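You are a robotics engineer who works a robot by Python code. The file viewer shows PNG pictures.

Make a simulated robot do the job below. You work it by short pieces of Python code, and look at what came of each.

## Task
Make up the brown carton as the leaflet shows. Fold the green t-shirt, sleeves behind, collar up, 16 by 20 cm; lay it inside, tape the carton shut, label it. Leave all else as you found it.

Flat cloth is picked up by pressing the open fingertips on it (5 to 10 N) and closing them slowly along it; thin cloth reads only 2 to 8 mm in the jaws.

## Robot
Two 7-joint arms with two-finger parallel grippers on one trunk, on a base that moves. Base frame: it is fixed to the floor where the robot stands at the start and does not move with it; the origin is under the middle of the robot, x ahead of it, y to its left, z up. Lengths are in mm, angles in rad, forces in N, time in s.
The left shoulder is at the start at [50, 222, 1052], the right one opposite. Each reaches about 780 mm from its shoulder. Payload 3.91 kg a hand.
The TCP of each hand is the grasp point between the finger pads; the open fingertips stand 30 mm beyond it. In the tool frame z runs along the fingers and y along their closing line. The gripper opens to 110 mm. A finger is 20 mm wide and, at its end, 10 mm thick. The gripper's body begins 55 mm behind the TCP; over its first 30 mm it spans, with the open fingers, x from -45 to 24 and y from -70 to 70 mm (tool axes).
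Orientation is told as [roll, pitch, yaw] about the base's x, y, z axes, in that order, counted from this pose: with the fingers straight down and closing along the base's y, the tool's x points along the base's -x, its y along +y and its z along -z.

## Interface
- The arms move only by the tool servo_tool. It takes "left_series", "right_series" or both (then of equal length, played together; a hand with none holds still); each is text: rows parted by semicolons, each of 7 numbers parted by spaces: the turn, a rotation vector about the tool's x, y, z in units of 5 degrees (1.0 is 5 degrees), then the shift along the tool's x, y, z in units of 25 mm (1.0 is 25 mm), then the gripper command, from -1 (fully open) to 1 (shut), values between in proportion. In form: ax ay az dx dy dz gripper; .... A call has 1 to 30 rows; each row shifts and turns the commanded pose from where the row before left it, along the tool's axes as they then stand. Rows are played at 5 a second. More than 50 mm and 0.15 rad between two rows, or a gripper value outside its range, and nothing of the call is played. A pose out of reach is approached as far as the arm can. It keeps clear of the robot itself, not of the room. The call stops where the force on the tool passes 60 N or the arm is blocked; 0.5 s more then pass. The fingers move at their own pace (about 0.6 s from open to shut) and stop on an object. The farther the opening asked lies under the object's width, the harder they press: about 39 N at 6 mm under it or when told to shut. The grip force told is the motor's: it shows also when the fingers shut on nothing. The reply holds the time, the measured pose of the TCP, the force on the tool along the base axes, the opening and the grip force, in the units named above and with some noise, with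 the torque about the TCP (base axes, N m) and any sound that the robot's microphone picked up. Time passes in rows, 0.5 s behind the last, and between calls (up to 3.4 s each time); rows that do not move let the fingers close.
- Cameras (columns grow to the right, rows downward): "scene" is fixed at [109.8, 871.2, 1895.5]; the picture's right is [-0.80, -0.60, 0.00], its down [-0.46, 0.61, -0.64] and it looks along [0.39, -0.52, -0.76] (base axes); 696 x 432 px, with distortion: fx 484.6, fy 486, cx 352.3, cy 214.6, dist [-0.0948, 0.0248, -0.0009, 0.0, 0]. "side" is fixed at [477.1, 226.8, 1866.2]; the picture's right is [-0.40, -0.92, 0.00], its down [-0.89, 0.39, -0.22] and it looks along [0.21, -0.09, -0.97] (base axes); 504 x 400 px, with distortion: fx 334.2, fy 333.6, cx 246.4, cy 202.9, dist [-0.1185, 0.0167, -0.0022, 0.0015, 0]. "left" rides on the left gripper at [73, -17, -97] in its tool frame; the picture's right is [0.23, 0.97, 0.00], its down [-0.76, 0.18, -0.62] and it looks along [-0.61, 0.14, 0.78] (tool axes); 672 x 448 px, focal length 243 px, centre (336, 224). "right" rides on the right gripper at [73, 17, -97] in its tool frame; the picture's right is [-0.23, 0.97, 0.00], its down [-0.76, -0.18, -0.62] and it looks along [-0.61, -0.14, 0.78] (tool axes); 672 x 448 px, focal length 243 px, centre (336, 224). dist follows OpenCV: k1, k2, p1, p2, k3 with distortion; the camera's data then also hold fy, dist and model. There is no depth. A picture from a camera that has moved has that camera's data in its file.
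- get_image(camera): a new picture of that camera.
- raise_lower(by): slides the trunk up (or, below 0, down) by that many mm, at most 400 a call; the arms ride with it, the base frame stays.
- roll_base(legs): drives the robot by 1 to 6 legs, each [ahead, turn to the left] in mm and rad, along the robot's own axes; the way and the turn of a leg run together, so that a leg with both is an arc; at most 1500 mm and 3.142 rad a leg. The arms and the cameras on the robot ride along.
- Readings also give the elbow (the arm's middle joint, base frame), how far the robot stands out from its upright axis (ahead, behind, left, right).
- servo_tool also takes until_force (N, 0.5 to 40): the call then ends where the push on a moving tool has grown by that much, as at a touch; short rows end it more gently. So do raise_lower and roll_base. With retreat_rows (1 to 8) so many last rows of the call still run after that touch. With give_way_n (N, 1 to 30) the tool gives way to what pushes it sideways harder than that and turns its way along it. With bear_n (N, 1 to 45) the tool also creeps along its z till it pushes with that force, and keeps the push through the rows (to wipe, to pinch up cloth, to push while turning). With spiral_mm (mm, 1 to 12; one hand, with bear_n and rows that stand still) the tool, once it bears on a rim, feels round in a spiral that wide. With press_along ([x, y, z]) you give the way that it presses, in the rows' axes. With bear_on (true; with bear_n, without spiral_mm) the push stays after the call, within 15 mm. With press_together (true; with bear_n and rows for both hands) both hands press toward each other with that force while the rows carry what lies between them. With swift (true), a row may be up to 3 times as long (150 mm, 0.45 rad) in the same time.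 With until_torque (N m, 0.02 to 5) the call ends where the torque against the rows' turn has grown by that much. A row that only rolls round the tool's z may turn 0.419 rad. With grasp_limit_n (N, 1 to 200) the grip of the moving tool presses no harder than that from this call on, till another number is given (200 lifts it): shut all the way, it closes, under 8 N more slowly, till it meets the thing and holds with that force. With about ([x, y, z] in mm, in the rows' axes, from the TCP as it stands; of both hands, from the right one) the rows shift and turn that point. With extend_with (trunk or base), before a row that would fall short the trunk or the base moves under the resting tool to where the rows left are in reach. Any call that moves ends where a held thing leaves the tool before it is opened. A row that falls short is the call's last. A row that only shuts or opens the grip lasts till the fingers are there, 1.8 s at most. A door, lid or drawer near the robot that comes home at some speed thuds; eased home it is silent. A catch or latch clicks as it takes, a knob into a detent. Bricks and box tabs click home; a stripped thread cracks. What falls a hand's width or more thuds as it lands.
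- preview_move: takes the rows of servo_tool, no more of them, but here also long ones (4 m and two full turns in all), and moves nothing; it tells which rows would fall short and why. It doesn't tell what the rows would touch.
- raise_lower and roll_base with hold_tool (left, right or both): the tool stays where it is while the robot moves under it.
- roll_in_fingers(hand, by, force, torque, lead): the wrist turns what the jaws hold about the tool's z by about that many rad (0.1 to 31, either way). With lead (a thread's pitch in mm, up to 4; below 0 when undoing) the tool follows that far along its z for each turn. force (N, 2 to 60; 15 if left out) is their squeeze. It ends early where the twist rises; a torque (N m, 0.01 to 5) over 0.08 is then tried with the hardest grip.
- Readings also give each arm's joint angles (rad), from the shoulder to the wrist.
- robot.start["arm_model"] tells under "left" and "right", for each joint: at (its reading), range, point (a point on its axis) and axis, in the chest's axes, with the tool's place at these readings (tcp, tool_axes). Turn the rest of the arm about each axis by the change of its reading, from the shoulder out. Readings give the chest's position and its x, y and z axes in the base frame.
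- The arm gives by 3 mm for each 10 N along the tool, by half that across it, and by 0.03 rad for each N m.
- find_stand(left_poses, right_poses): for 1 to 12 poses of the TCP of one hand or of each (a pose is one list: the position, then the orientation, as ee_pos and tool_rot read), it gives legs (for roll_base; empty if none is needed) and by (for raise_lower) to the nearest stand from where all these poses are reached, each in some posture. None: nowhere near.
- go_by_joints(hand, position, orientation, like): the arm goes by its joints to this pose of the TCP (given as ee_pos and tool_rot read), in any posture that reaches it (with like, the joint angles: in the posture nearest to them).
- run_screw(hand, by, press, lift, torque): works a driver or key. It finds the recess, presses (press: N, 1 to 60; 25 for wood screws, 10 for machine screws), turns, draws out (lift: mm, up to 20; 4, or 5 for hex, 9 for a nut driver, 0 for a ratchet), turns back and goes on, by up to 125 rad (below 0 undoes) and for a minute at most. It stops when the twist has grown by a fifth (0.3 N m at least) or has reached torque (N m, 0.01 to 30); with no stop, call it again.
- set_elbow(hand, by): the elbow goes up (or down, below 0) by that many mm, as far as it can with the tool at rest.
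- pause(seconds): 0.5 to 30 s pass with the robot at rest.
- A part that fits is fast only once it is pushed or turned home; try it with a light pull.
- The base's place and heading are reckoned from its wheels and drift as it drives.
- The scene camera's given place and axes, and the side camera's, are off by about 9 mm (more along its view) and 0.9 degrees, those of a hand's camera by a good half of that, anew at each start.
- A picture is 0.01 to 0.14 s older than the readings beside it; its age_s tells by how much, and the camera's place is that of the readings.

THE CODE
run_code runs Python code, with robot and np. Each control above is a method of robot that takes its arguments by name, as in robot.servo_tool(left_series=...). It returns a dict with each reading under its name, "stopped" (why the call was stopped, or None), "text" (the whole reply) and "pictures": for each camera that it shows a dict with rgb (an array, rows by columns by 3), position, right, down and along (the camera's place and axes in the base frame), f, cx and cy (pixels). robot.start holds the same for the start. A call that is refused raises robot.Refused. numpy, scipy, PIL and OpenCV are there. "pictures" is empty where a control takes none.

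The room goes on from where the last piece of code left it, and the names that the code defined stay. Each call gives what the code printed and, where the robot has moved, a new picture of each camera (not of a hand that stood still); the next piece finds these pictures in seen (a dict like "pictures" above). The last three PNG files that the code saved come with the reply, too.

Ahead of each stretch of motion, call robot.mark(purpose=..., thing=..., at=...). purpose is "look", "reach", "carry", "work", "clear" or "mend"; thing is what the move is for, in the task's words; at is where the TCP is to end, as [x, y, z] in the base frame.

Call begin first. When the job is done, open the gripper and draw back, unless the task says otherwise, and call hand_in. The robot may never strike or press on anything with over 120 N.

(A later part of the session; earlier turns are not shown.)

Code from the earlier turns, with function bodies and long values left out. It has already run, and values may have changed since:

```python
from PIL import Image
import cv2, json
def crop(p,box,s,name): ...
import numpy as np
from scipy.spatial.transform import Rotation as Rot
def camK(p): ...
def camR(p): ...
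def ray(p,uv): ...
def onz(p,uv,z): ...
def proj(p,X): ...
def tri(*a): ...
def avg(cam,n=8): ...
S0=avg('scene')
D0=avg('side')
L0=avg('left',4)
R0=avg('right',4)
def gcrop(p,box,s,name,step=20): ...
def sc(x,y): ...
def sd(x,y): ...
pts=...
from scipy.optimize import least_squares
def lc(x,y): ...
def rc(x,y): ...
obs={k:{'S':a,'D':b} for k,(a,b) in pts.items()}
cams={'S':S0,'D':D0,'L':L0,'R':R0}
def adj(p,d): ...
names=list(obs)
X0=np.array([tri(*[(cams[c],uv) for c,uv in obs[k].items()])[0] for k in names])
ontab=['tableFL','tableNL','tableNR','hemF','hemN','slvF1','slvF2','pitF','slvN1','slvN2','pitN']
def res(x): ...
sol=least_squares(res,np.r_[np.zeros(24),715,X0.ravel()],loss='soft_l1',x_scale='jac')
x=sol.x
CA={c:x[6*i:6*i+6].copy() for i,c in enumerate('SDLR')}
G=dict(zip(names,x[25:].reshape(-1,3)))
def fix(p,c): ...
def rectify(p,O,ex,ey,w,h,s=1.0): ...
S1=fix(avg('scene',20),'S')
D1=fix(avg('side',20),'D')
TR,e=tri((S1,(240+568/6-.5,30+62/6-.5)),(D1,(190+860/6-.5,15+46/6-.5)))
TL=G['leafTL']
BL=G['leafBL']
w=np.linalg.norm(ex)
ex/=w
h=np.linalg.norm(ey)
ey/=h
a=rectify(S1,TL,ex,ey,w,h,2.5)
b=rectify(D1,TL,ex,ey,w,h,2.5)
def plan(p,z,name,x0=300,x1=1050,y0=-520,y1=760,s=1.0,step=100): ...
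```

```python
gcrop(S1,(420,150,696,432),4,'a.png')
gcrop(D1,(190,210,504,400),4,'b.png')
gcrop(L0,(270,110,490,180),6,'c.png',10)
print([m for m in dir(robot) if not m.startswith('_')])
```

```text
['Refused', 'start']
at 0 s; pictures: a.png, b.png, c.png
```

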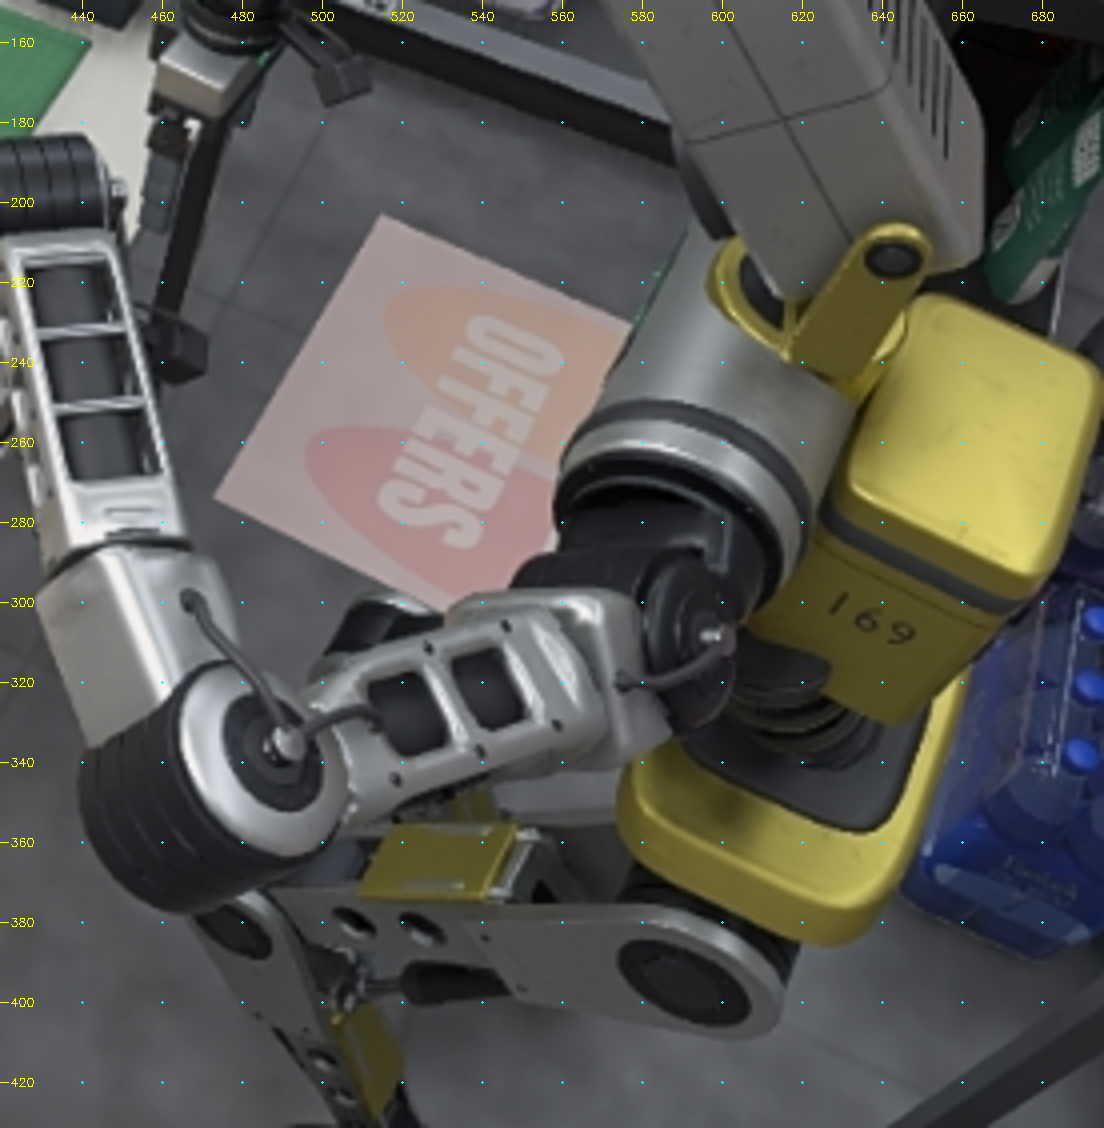

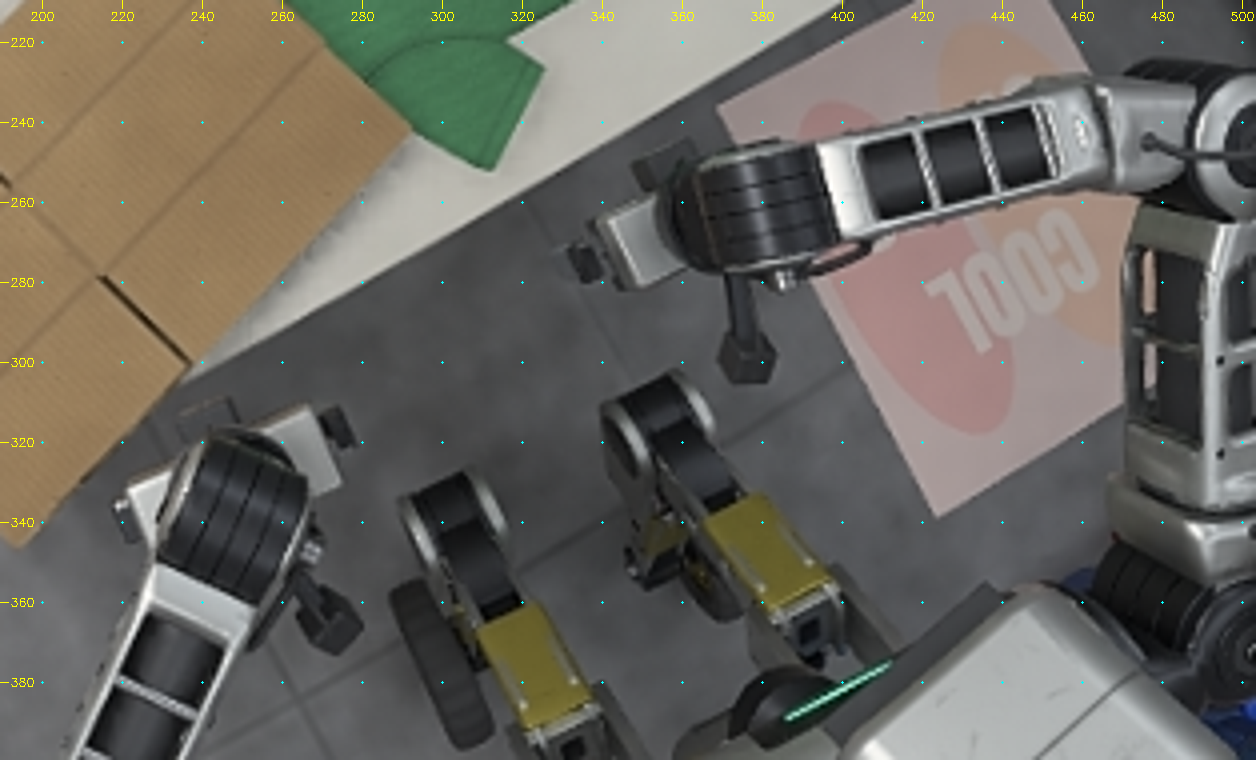

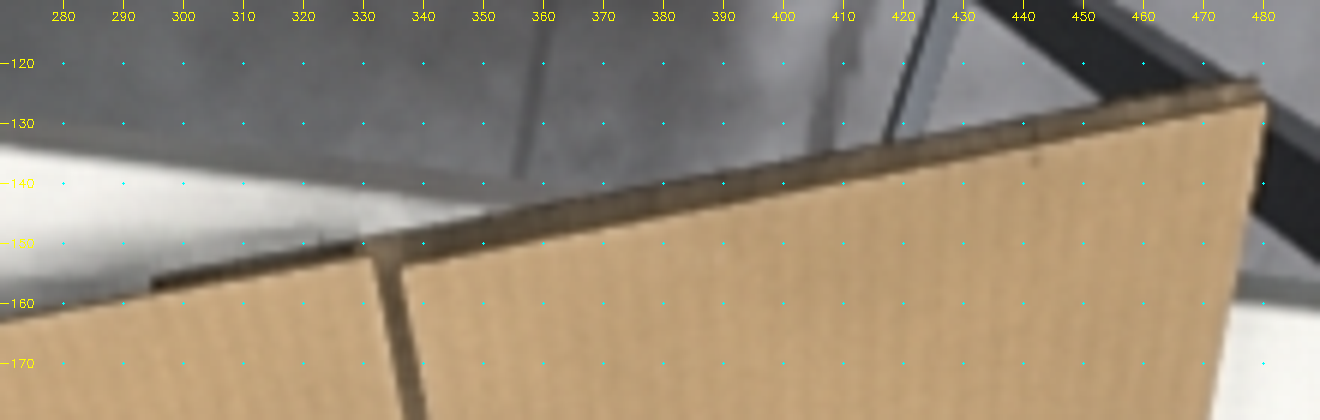

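```python
from scipy.spatial.transform import Slerp
R00=np.diag([-1.,1,-1]); rad=np.radians
def Rz(a): return Rot.from_euler('z',a,degrees=True).as_matrix()
def Ry(a): return Rot.from_euler('y',a,degrees=True).as_matrix()
def Rx(a): return Rot.from_euler('x',a,degrees=True).as_matrix()
def Rax(ax,a): ax=np.array(ax,float); return Rot.from_rotvec(ax/np.linalg.norm(ax)*rad(a)).as_matrix()
def rpy2R(r): return Rot.from_euler('xyz',r).as_matrix()@R00
def R2rpy(R): return Rot.from_matrix(R@R00).as_euler('xyz')
def unit(v): v=np.array(v,float); return v/np.linalg.norm(v)
def zx(z,x):
    z=unit(z);x=np.array(x,float);x=unit(x-z*(x@z));return np.c_[x,np.cross(z,x),z]
def down(yaw): return Rz(yaw)@R00
def hd(a): return np.array([np.cos(rad(a)),np.sin(rad(a)),0])
V=lambda *a: np.array(a,float)
Z=V(0,0,1)
ST=dict(robot.start); GR={'left':-1.,'right':-1.}; CMD={}
def meas(h): return np.array(ST[h+'_ee_pos'],float),rpy2R(ST[h+'_tool_rot'])
def pose(h): return meas(h)
def g_of(mm): return float(np.clip(1-mm/55.,-1,1))
def show(r=None,hs=('left','right')):
    r=r or ST
    print('t',r['time'],'stopped:',r['stopped'],'base',r['robot x, y, heading'],'chest',r['chest position'])
    for h in hs:
        print(h,np.array(r[h+'_ee_pos']),'rpy',np.degrees(r[h+'_tool_rot']),'F',np.array(r[h+'_force']),'M',np.round(r[h+'_moment'],2).tolist(),'gap',r[h+'_finger_gap'],'gf',r[h+'_finger_force'],'q',np.round(r[h+'_joint angles'],2).tolist(),'elb',r[h+'_elbow'])
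    known=('time','left_','right_','trunk','robot x','stands','chest')
    ex=[l for l in r['text'].split('\n') if l and not l.startswith(known)]
    if ex: print('  >>',' | '.join(ex))
def upd(r):
    global ST
    ST=dict(ST); ST.update(r); return r
def angle(Ra,Rb): return np.linalg.norm(Rot.from_matrix(Ra.T@Rb).as_rotvec())
def path(ws,start,step=45,ast=.14):
    """ws: list of dict-of-hand -> (p,R,g) plus optional 'n' / 'step'; gives per-hand list of poses, in step with one another"""
    hs=list(start); out={h:[] for h in hs}; cur=dict(start)
    for w in ws:
        tg={}
        for h in hs:
            t=w.get(h,(None,None,None)); t=tuple(t)+(None,)*(3-len(t))
            tg[h]=tuple(cur[h][i] if t[i] is None else t[i] for i in range(3))
        s=w.get('step',step); a=w.get('ast',ast)
        n=max([w.get('n',1)]+[int(np.ceil(max(np.linalg.norm(np.array(tg[h][0])-cur[h][0])/s,angle(cur[h][1],tg[h][1])/a)-1e-6)) for h in hs])
        for h in hs:
            rv=Rot.from_matrix(cur[h][1].T@tg[h][1]).as_rotvec()
            for i in range(1,n+1):
                f=i/n
                out[h].append((cur[h][0]+(np.array(tg[h][0],float)-cur[h][0])*f,cur[h][1]@Rot.from_rotvec(rv*f).as_matrix(),tg[h][2] if w.get('gnow') else cur[h][2]+(tg[h][2]-cur[h][2])*f))
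            cur[h]=(np.array(tg[h][0],float),tg[h][1],tg[h][2])
    return out
def rows(ps,st):
    p,R=st[0],st[1];o=[]
    for q,S,g in ps:
        a=Rot.from_matrix(R.T@S).as_rotvec()/rad(5);d=R.T@(q-p)/25
        o.append(' '.join('%.4f'%v for v in (*a,*d,np.clip(g,-1,1))));p,R=q,S
    return ';'.join(o)
def hands(ws): return [h for h in('left','right') if any(h in w for w in ws)]
def prev(ws,step=400,ast=.6):
    hs=hands(ws);st={h:(*pose(h),GR[h]) for h in hs}
    ps=path([{k:v for k,v in w.items() if k in hs} for w in ws],st,step,ast)
    r=robot.preview_move(**{h+'_series':rows(ps[h],st[h]) for h in hs});print(len(ps[hs[0]]),'rows:',r['text']);return r
def go(ws,step=45,ast=.14,quiet=False,**kw):
    hs=hands(ws);st={h:(*pose(h),GR[h]) for h in hs}
    ps=path(ws,st,step,ast);N=len(ps[hs[0]]);i=0
    nch=int(np.ceil(N/30));sz=int(np.ceil(N/nch))
    while i<N:
        a={h+'_series':rows(ps[h][i:i+sz],st[h]) for h in hs}
        r=upd(robot.servo_tool(**a,**kw))
        for h in hs: GR[h]=ps[h][min(i+sz,N)-1][2]; CMD[h]=ps[h][min(i+sz,N)-1]
        i+=sz
        err={h:(np.linalg.norm(meas(h)[0]-CMD[h][0]),np.degrees(angle(meas(h)[1],CMD[h][1]))) for h in hs}
        if r['stopped'] or (i<N and max(e[0] for e in err.values())>15): break
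        st={h:CMD[h] for h in hs}
    if not quiet or r['stopped']:
        show(r,hs);print('  rows',min(i,N),'/',N,'err',{h:np.round(e,1).tolist() for h,e in err.items()})
    return r
# arm model
AM=robot.start['arm_model']
def fk(h,q):
    m=AM[h];R=np.eye(3);t=np.zeros(3);P=[];A=[]
    for i in range(7):
        a=np.array(m['axis'][i]);p=np.array(m['point'][i]);P.append(R@p+t);A.append(R@a)
        Q=Rot.from_rotvec(unit(a)*(q[i]-m['at'][i])).as_matrix();t=R@(p-Q@p)+t;R=R@Q
    return R@np.array(m['tcp'])+t,R@np.array(m['tool_axes']).T,np.array(P),np.array(A)
def ik(h,p,R,q0,ch,it=60,gain=.05):
    """ch=(x,y,z,heading deg) of the chest"""
    Rc=Rz(ch[3]);p=Rc.T@(np.array(p)-np.array(ch[:3]));R=Rc.T@R;q=np.array(q0,float);lo,hi=np.array(AM[h]['range']).T
    for k in range(it):
        x,S,P,A=fk(h,q);e=np.r_[(p-x)/300,Rot.from_matrix(R@S.T).as_rotvec()]
        J=np.r_[np.cross(A,x-P).T/300,A.T];Ji=J.T@np.linalg.inv(J@J.T+1e-3*np.eye(6))
        u=(q-(lo+hi)/2)/((hi-lo)/2)
        dq=Ji@e+(np.eye(7)-Ji@J)@(-gain*u**5*4)*(k<it-8)
        q=np.clip(q+dq*min(1,.3/np.abs(dq).max()+1e-9),lo+.02,hi-.02)
    x,S,P,A=fk(h,q)
    return q,np.linalg.norm(p-x),np.degrees(angle(R,S)),Rc@P[3]+ch[:3]
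def chest(): return (*ST['chest position'],np.degrees(ST['robot x, y, heading'][2]))
def sim(h,poses,ch=None,q=None,st=None):
    ch=ch or chest(); q=np.array(ST[h+'_joint angles']) if q is None else q
    cur=(*(st or pose(h)),0)
    for w in poses:
        worst=0
        for p,R,g in path([{h:(w[0],w[1],0)}],{h:cur},60,.25)[h]:
            q,e,ea,el=ik(h,p,R,q,ch,14); worst=max(worst,e,ea)
        cur=(np.array(w[0],float),w[1],0)
        print(h,np.array(w[0]),'q',np.round(q,2).tolist(),'elbow',el.round(),'worst %.1f'%worst)
    return q
# carton frame
cv_=unit((G['cFL']-G['cNL']+G['cFR']-G['cNR']+G['slotFout']-G['slotNout'])*V(1,1,0));cu=np.cross(cv_,Z)
print(np.degrees(np.arctan2(cv_[1],cv_[0])))
for k in G:
    if k[0]=='c' or k.startswith('slot'): d=G[k]-G['cNL'];print(k,round(d@cu,1),round(d@cv_,1),round(G[k][2],1))
def cp(u,v,z): return G['cNL']*V(1,1,0)+u*cu+v*cv_+z*Z
def Hor(f,pitch,x): return zx(f*np.cos(rad(pitch))-Z*np.sin(rad(pitch)),x)
RL=Hor(cv_,15,cu)
q=sim('left',[(cp(170,-90,900),Hor(cv_,50,cu)),(cp(170,-70,815),RL),(cp(170,0,810),RL),(cp(130,0,1000),Hor(cv_,40,cu)),(cp(130,80,1100),Hor(cv_,90,cu)),(cp(130,80,1100),down(203))])
q=sim('right',[(cp(350,-70,815),Hor(cv_,15,-cu)),(cp(350,0,1000),Hor(cv_,40,-cu)),(cp(380,80,1100),Hor(cv_,90,-cu)),(cp(380,80,1100),down(23))])
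```

```text
23.617431970394808
cFR 454.4 300.1 792.4
cFL -0.2 300.4 784.6
cNL 0.0 0.0 786.4
slotFout 196.1 295.1 794.8
slotFin 196.1 200.6 792.3
slotNin 196.2 98.5 793.2
slotNout 195.7 -0.7 792.7
cNR 454.6 -3.9 789.0
left [341.6 273.4 900. ] q [1.6, 1.31, -1.64, 2.49, -2.29, 1.68, 0.17] elbow [ 146.  505. 1054.] worst 52.5
left [359.9 281.4 815. ] q [1.74, 0.54, -2.55, 2.48, -2.84, 1.99, 1.18] elbow [ 309.  367. 1080.] worst 66.7
left [424.1 309.4 810. ] q [1.8, 0.73, -2.55, 2.3, -2.84, 1.74, 0.98] elbow [ 276.  413. 1089.] worst 27.9
left [ 408.1  346.1 1000. ] q [1.98, 1.44, -1.69, 2.42, -2.17, 1.54, -0.22] elbow [ 103.  515. 1073.] worst 31.5
left [ 481.4  378.1 1100. ] q [2.19, 0.85, -1.78, 1.12, -1.31, 1.98, -0.88] elbow [ 224.  433. 1172.] worst 0.0
left [ 481.4  378.1 1100. ] q [2.28, 0.83, -1.94, 1.12, -1.22, 1.92, 0.66] elbow [ 217.  430. 1186.] worst 0.0
right [432.1 116.5 815. ] q [1.82, -0.35, -2.45, 1.83, -2.84, 1.39, 0.98] elbow [ 321. -107. 1104.] worst 30.1
right [ 496.2  144.5 1000. ] q [2.02, -0.03, -1.81, 1.56, -2.0, 1.05, -0.15] elbow [ 320. -194. 1177.] worst 0.0
right [ 581.5  149.1 1100. ] q [2.01, -0.38, -1.55, 0.05, -1.33, 1.83, -1.32] elbow [ 293.  -92. 1167.] worst 117.1
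right [ 581.5  149.1 1100. ] q [2.02, -0.38, -1.52, 0.05, -1.33, 1.87, -2.8] elbow [ 292.  -92. 1171.] worst 118.9
at 0 s; pictures: none, as the robot has not moved
```

```python
def RW(pitch,yo=15): return Rax(cu,-pitch)@Rz(yo)@Hor(cv_,0,-cu)
def tcp_from_tip(T,R,gap,side): # side: sign of tool y of that finger; T is the inner edge of its end
    return np.array(T)-30*R[:,2]-side*gap/2*R[:,1]
for yo in (0,15,25):
    R=RW(22,yo);p=tcp_from_tip(cp(285,-30,800),R,30,-1)
    ws=[{'right':(p+V(-10,-40,70),RW(45,yo))},{'right':(p,R)},{'right':(p+cv_*60,R)},{'right':(cp(285,20,950),RW(45,yo))},{'right':(cp(300,30,1100),RW(90,yo))}]
    print(yo,p,R[:,1]);prev(ws)
    sim('right',[w['right'] for w in ws])
for z in (700,750,800,850): print(z,onz(S1,(577,350),z),onz(S1,(625,378),z))
print(tri((S1,(478,383)),(D1,(295,340))))
```

```text
0 [422.3 183.2 825.1] [0.3 0.2 0.9]
8 rows: right hand would fall short: row 6, 7, 8 (row 6: the arm would meet the other arm; short by 17.0 mm and 0.052 rad; no clear posture reaches the last pose from here; with extend_with the robot looks for a place from which the rows are in reach)
right [412.3 143.2 895.1] q [1.77, -0.06, -1.8, 1.81, -2.25, 1.26, 0.1] elbow [ 341. -184. 1107.] worst 0.0
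right [422.3 183.2 825.1] q [1.62, -0.29, -2.14, 1.66, -2.84, 1.33, 0.54] elbow [ 330. -119. 1054.] worst 0.0
right [477.3 207.2 825.1] q [1.58, -0.32, -2.12, 1.41, -2.83, 1.14, 0.44] elbow [ 327. -112. 1043.] worst 0.0
right [488.5 212.1 950. ] q [1.82, -0.26, -1.74, 1.27, -2.03, 1.13, -0.25] elbow [ 324. -125. 1120.] worst 0.0
right [ 503.7  202.3 1100. ] q [2.04, -0.28, -1.44, 0.35, -1.33, 1.85, -1.02] elbow [ 299. -120. 1182.] worst 144.0
15 [426.3 176.4 824.8] [0.3 0.2 0.9]
8 rows: right hand would fall short: row 4, 5, 8 (row 4: joint 5 at its end (1 is at the shoulder); short by 26.0 mm and 0.122 rad; no clear posture reaches the last pose from here; it does with the base 100.0 mm ahead and 0.0 to the left and the trunk moved by 150.0; with extend_with the robot looks for a place from which the rows are in reach)
right [416.3 136.4 894.8] q [1.61, 0.15, -1.7, 1.89, -2.34, 1.05, -0.09] elbow [ 348. -245. 1061.] worst 0.0
right [426.3 176.4 824.8] q [1.61, -0.11, -2.15, 1.77, -2.84, 1.07, 0.57] elbow [ 344. -172. 1053.] worst 40.6
right [481.3 200.5 824.8] q [1.65, -0.2, -2.2, 1.51, -2.84, 0.86, 0.63] elbow [ 339. -147. 1062.] worst 29.2
right [488.5 212.1 950. ] q [1.85, -0.13, -1.79, 1.37, -1.92, 0.81, -0.32] elbow [ 333. -164. 1127.] worst 0.0
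right [ 503.7  202.3 1100. ] q [2.03, -0.38, -1.43, 0.05, -1.15, 1.81, -1.18] elbow [ 290.  -92. 1173.] worst 144.1
25 [429.8 172.6 824.1] [0.3 0.2 0.9]
8 rows: right hand would fall short: row 6, 7, 8 (row 6: the arm would meet the robot's body; short by 13.0 mm and 0.035 rad; no clear posture reaches the last pose from here; it does with the base 100.0 mm ahead and 0.0 to the left and the trunk moved by 150.0; with extend_with the robot looks for a place from which the rows are in reach)
right [419.8 132.6 894.1] q [1.49, 0.26, -1.61, 1.9, -2.31, 0.89, -0.27] elbow [ 342. -278. 1028.] worst 0.0
right [429.8 172.6 824.1] q [0.89, 0.17, -1.44, 1.78, -2.84, 0.8, -0.41] elbow [ 283. -252.  868.] worst 41.2
right [484.8 196.6 824.1] q [0.81, 0.02, -1.23, 1.5, -2.84, 0.65, -0.74] elbow [ 271. -209.  852.] worst 17.5
right [488.5 212.1 950. ] q [1.43, -0.05, -1.34, 1.39, -2.14, 0.98, -0.68] elbow [ 344. -186. 1015.] worst 0.0
right [ 503.7  202.3 1100. ] q [1.94, -0.28, -1.25, 0.35, -1.21, 1.7, -1.05] elbow [ 311. -122. 1159.] worst 84.8
700 [-29.4  64.6 700. ] [-163.3   67.5  700. ]
750 [-23.2  98.5 750. ] [-151.4  101.2  750. ]
800 [-16.9 132.4 800. ] [-139.5  135.   800. ]
850 [-10.7 166.2 850. ] [-127.7  168.7  850. ]
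(array([159.7, 144. , 366.5]), [4.7, 4.7])
at 0 s; pictures: scene, side
```

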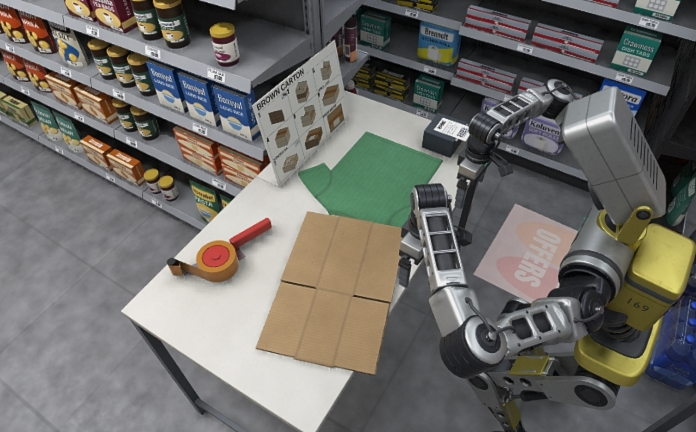

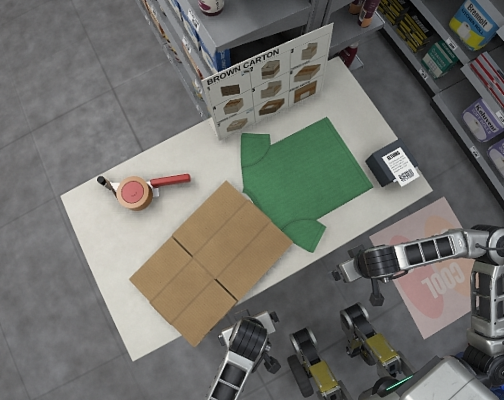

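```python
R=RW(22,8);p=tcp_from_tip(cp(285,-30,800),R,30,-1)
robot.mark(purpose='reach',thing='brown carton',at=[float(v) for v in p])
r=upd(robot.roll_base(legs=[[0,0.52]]));show()
ws=[{'right':(p+V(-10,-10,70),RW(50,8))},{'right':(p,R)},{'right':(p+cv_*60,R)},{'right':(cp(285,20,950),RW(45,8))},{'right':(cp(300,30,1100),RW(80,8))}]
prev(ws);sim('right',[w['right'] for w in ws])
```

```text
t 2.1 stopped: None base [1.4, 2.5, 0.524] chest [-0.1, 0.1, 1052.3]
left [ 191.1  424.6 1018.9] rpy [ 0.   0.  30.1] F [-0.2  1.   0.1] M [-0.23, -0.03, -0.11] gap 109.8 gf 0.0 q [2.34, 1.04, -1.97, 1.93, -1.13, 1.7, -2.31] elb [-85.0, 494.0, 1162.0]
right [367.1 167.7 982.2] rpy [ 0.   0.  30.1] F [-0.6  1.  -1.4] M [-0.03, 0.0, -0.2] gap 109.8 gf 0.0 q [1.85, 0.38, -1.51, 1.71, -1.29, 1.69, -1.78] elb [436.0, -110.0, 1132.0]
8 rows: every row is in reach
right [414.3 169.4 895. ] q [1.74, 0.54, -1.79, 2.17, -2.25, 1.39, 0.24] elbow [ 450. -153. 1092.] worst 0.0
right [424.3 179.4 825. ] q [1.78, 0.17, -2.39, 2.12, -2.84, 1.55, 0.89] elbow [ 426.  -53. 1099.] worst 8.6
right [479.2 203.5 825. ] q [1.82, 0.18, -2.43, 1.94, -2.84, 1.33, 0.88] elbow [ 425.  -57. 1112.] worst 7.2
right [488.5 212.1 950. ] q [1.97, 0.46, -1.93, 1.89, -2.11, 1.15, 0.1] elbow [ 434. -140. 1152.] worst 0.0
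right [ 503.7  202.3 1100. ] q [2.09, 0.29, -1.66, 1.08, -1.21, 1.64, -0.65] elbow [ 407.  -98. 1196.] worst 0.0
at 2 s; pictures: scene, right, left, side
```

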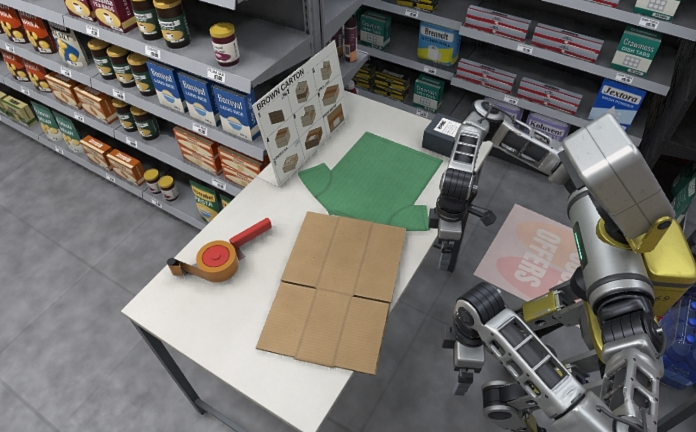

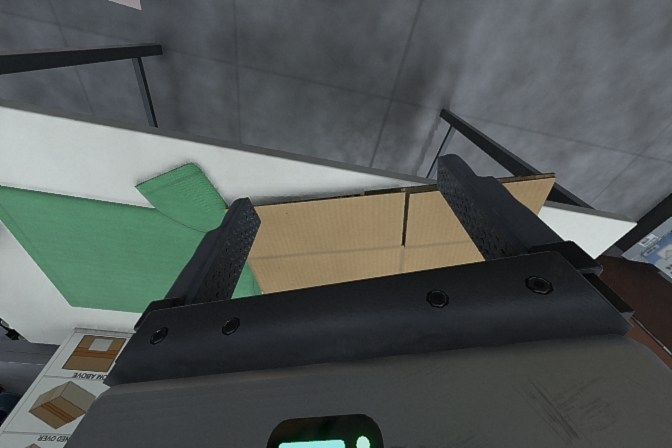

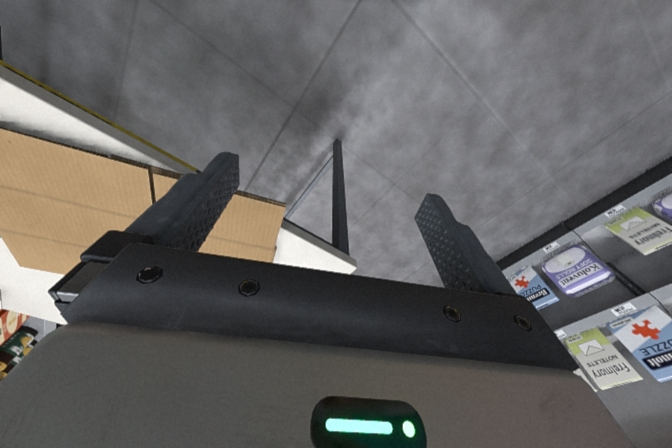

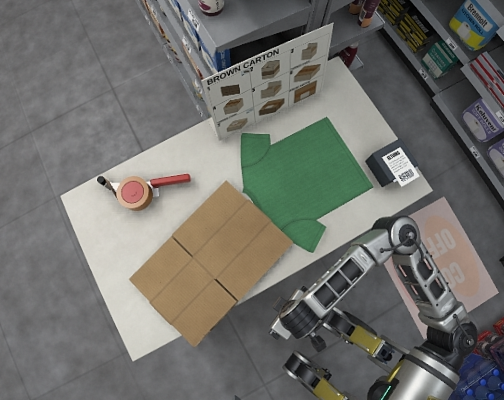

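```python
R1=avg('right',6)
im=Image.fromarray(R1['rgb']).crop((0,320,140,448)).rotate(180);im.resize((980,896),Image.BICUBIC).save('a.png')
r=go([{'right':(p+V(-15,-10,70),RW(50,8),g_of(60))},{'right':(p,R,g_of(30))}])
R2=avg('right',6)
Image.fromarray(R2['rgb']).rotate(-90,expand=True).resize((896,1344),Image.BICUBIC).save('b.png')
```

```text
t 6.0 stopped: None base [1.4, 2.5, 0.524] chest [0.1, -0.3, 1053.0]
right [424.4 179.7 825.7] rpy [ 68.5   3.  -58.7] F [ 0.4  2.4 -1.4] M [-0.17, -0.31, -0.01] gap 30.0 gf 0.0 q [1.83, 0.11, -2.44, 2.12, -2.86, 1.53, 0.97] elb [417.0, -39.0, 1114.0]
  >> right joints allow a turn about the tool's z of: [2.094, -4.014]
  rows 17 / 17 err {'right': [0.7, 0.4]}
at 6 s; pictures: scene, right, side, a.png, b.png
```

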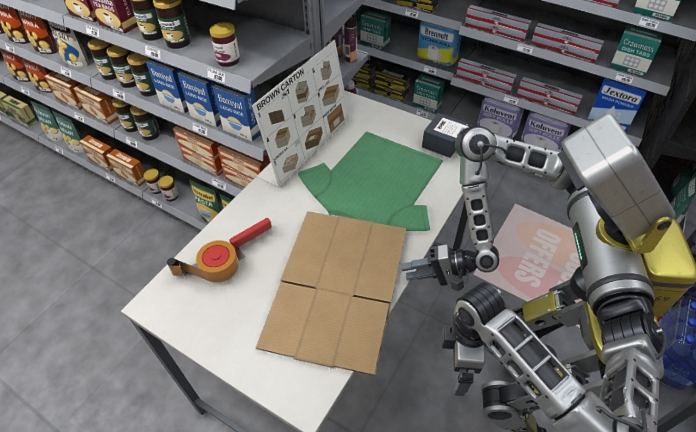

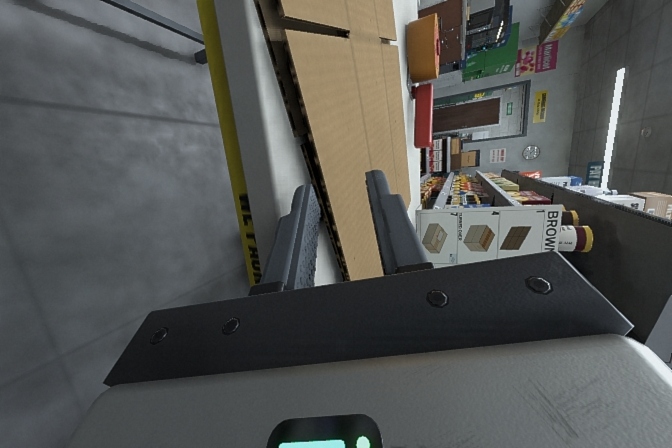

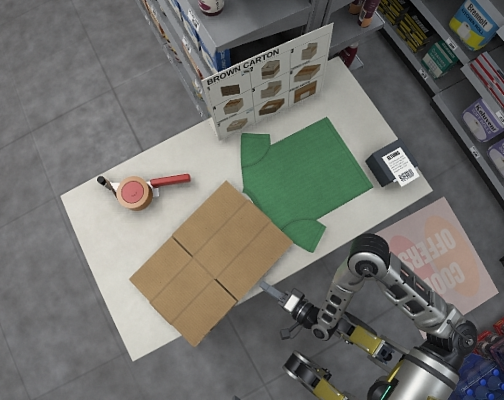

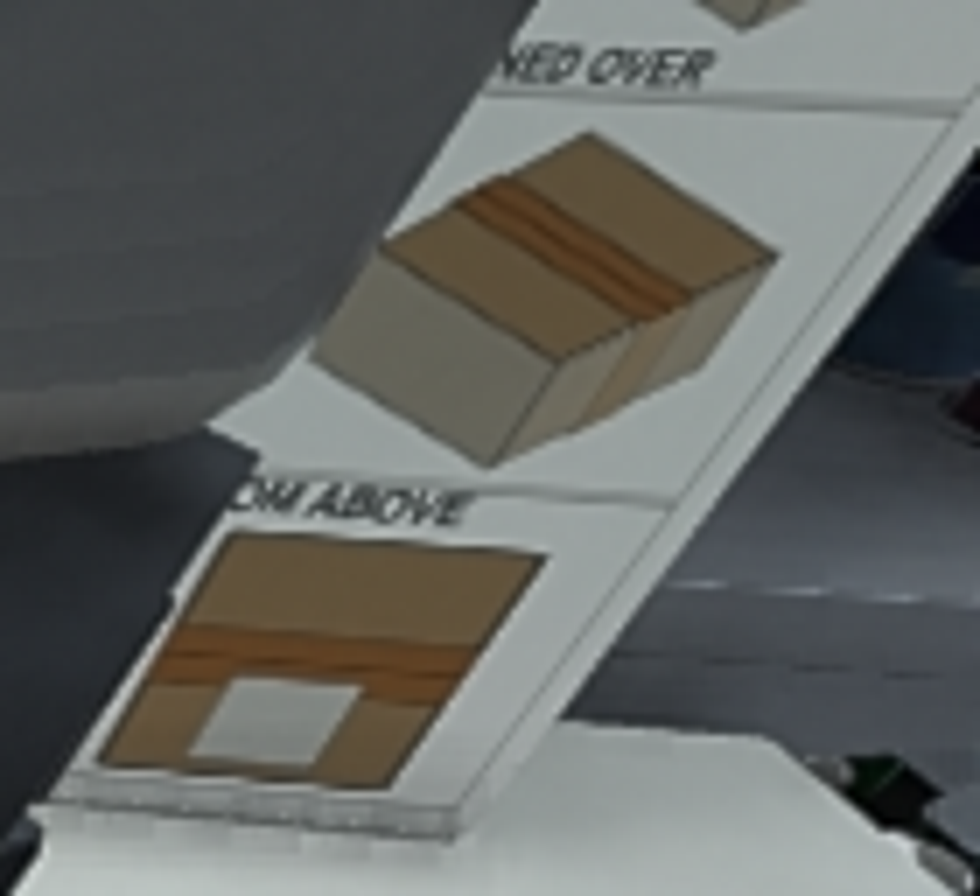

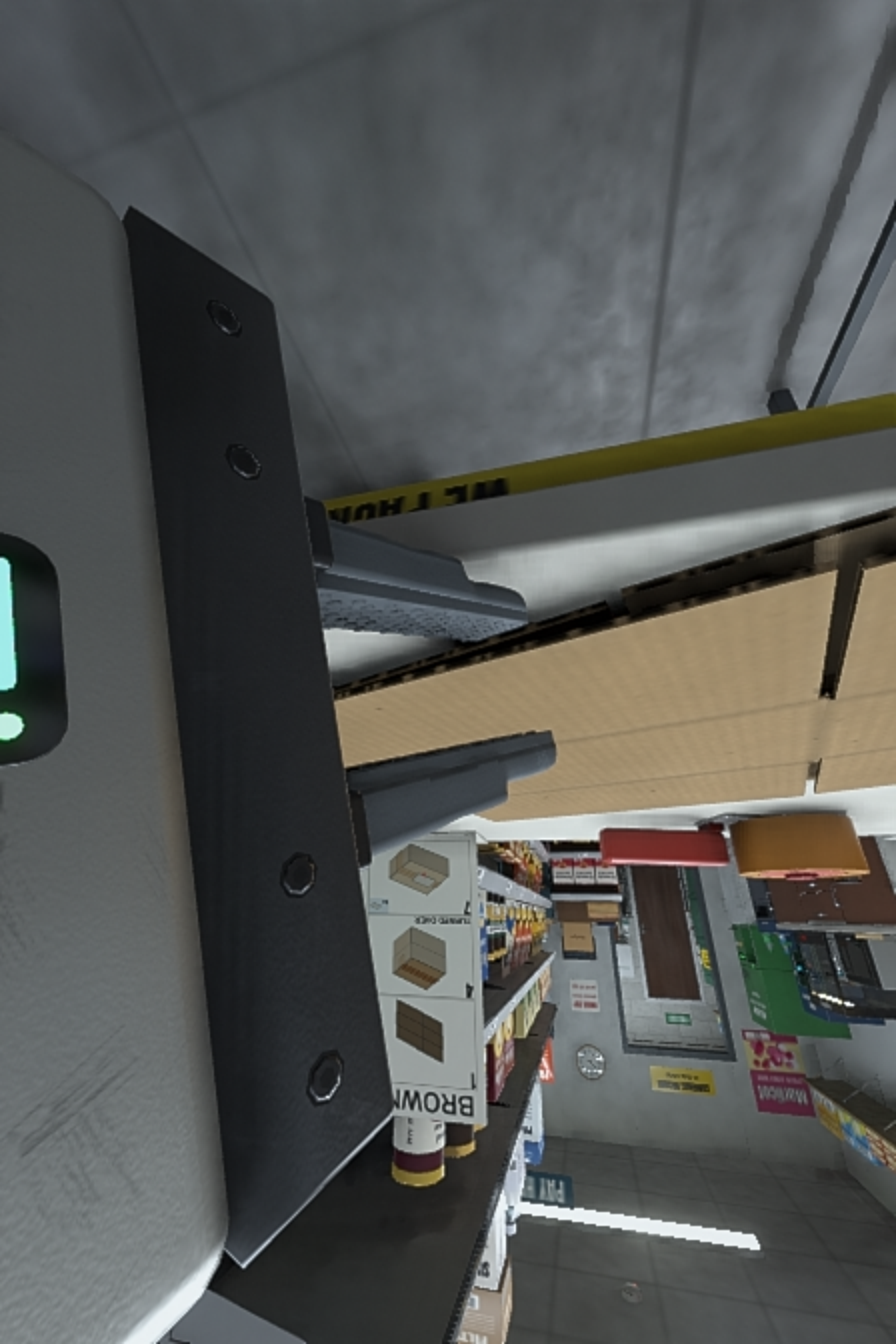

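```python
def zoom(p,box,s,name,rot=0,pts=None,lines=None):
    im=np.array(Image.fromarray(p['rgb']).crop(box).resize((int((box[2]-box[0])*s),int((box[3]-box[1])*s)),Image.BICUBIC))
    f=lambda uv:(int(round((uv[0]-box[0]+.5)*s)),int(round((uv[1]-box[1]+.5)*s)))
    if pts is not None:
        for uv in proj(p,pts): cv2.circle(im,f(uv),3,(255,0,0),1)
    for L in lines or []:
        L=np.array(L,float);L=np.concatenate([np.linspace(a,b,8) for a,b in zip(L[:-1],L[1:])])
        cv2.polylines(im,[np.array([f(uv) for uv in proj(p,L)])],False,(0,255,255),1)
    Image.fromarray(im).rotate(rot,expand=True).save(name)
def gam(p,g=.6):
    q=dict(p);q['rgb']=(255*(p['rgb']/255.)**g).astype(np.uint8);return q
gcrop(gam(R2),(240,0,400,200),6,'a.png',10)
zoom(R2,(410,195,570,275),8,'b.png',90)
gcrop(gam(R2),(260,150,430,300),6,'c.png',10)
```

```text
at 6 s; pictures: a.png, b.png, c.png
```

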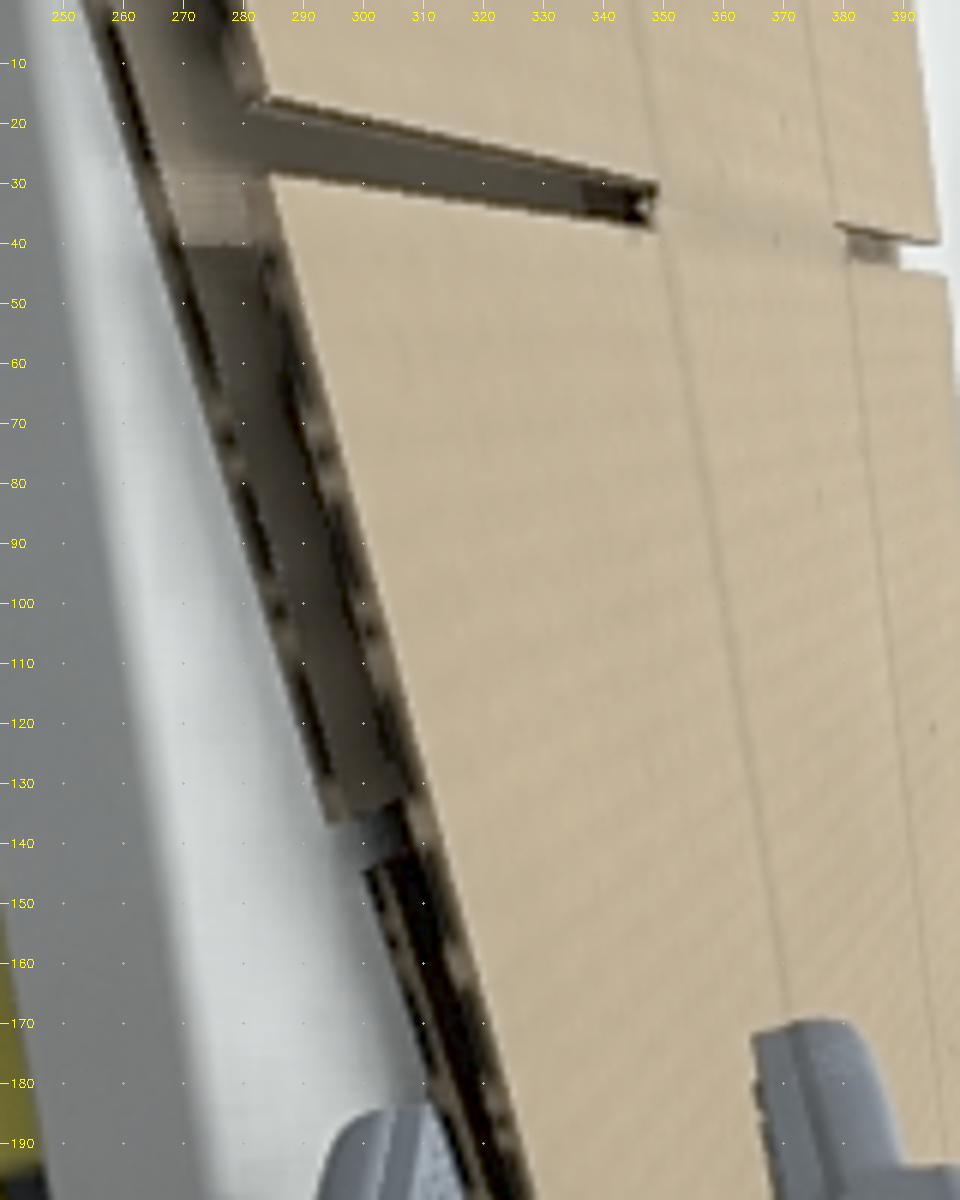

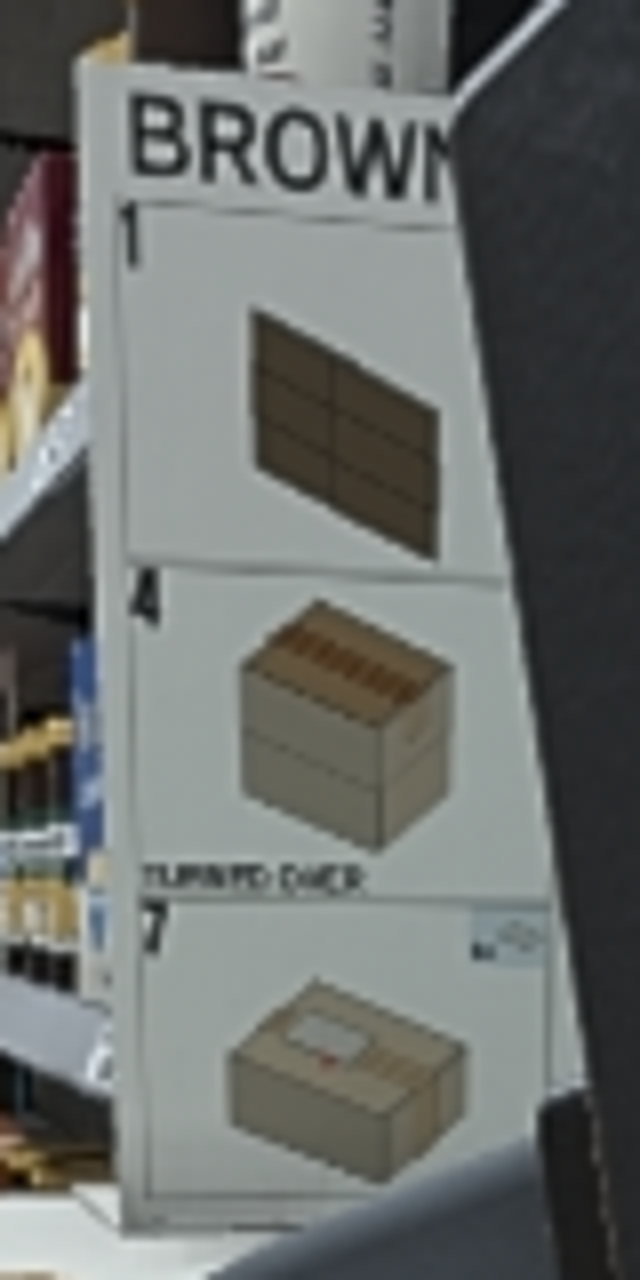

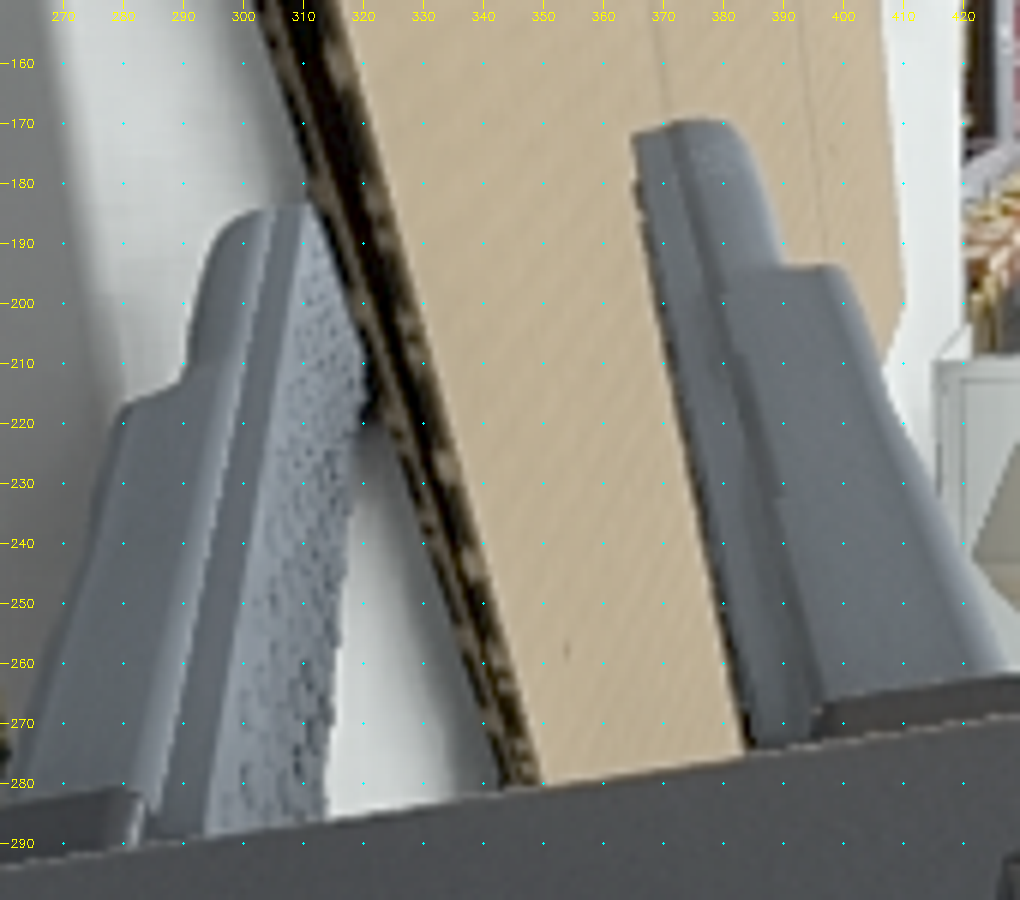

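```python
gcrop(gam(R1),(350,160,470,260),9,'a.png',10)
gcrop(gam(R1),(210,180,280,240),12,'b.png',10)
gcrop(gam(L0),(190,140,460,240),4,'c.png',10)
print(R1.keys())
```

```text
dict_keys(['position', 'right', 'down', 'along', 'f', 'cx', 'cy', 'age_s', 'rgb'])
at 6 s; pictures: a.png, b.png, c.png
```

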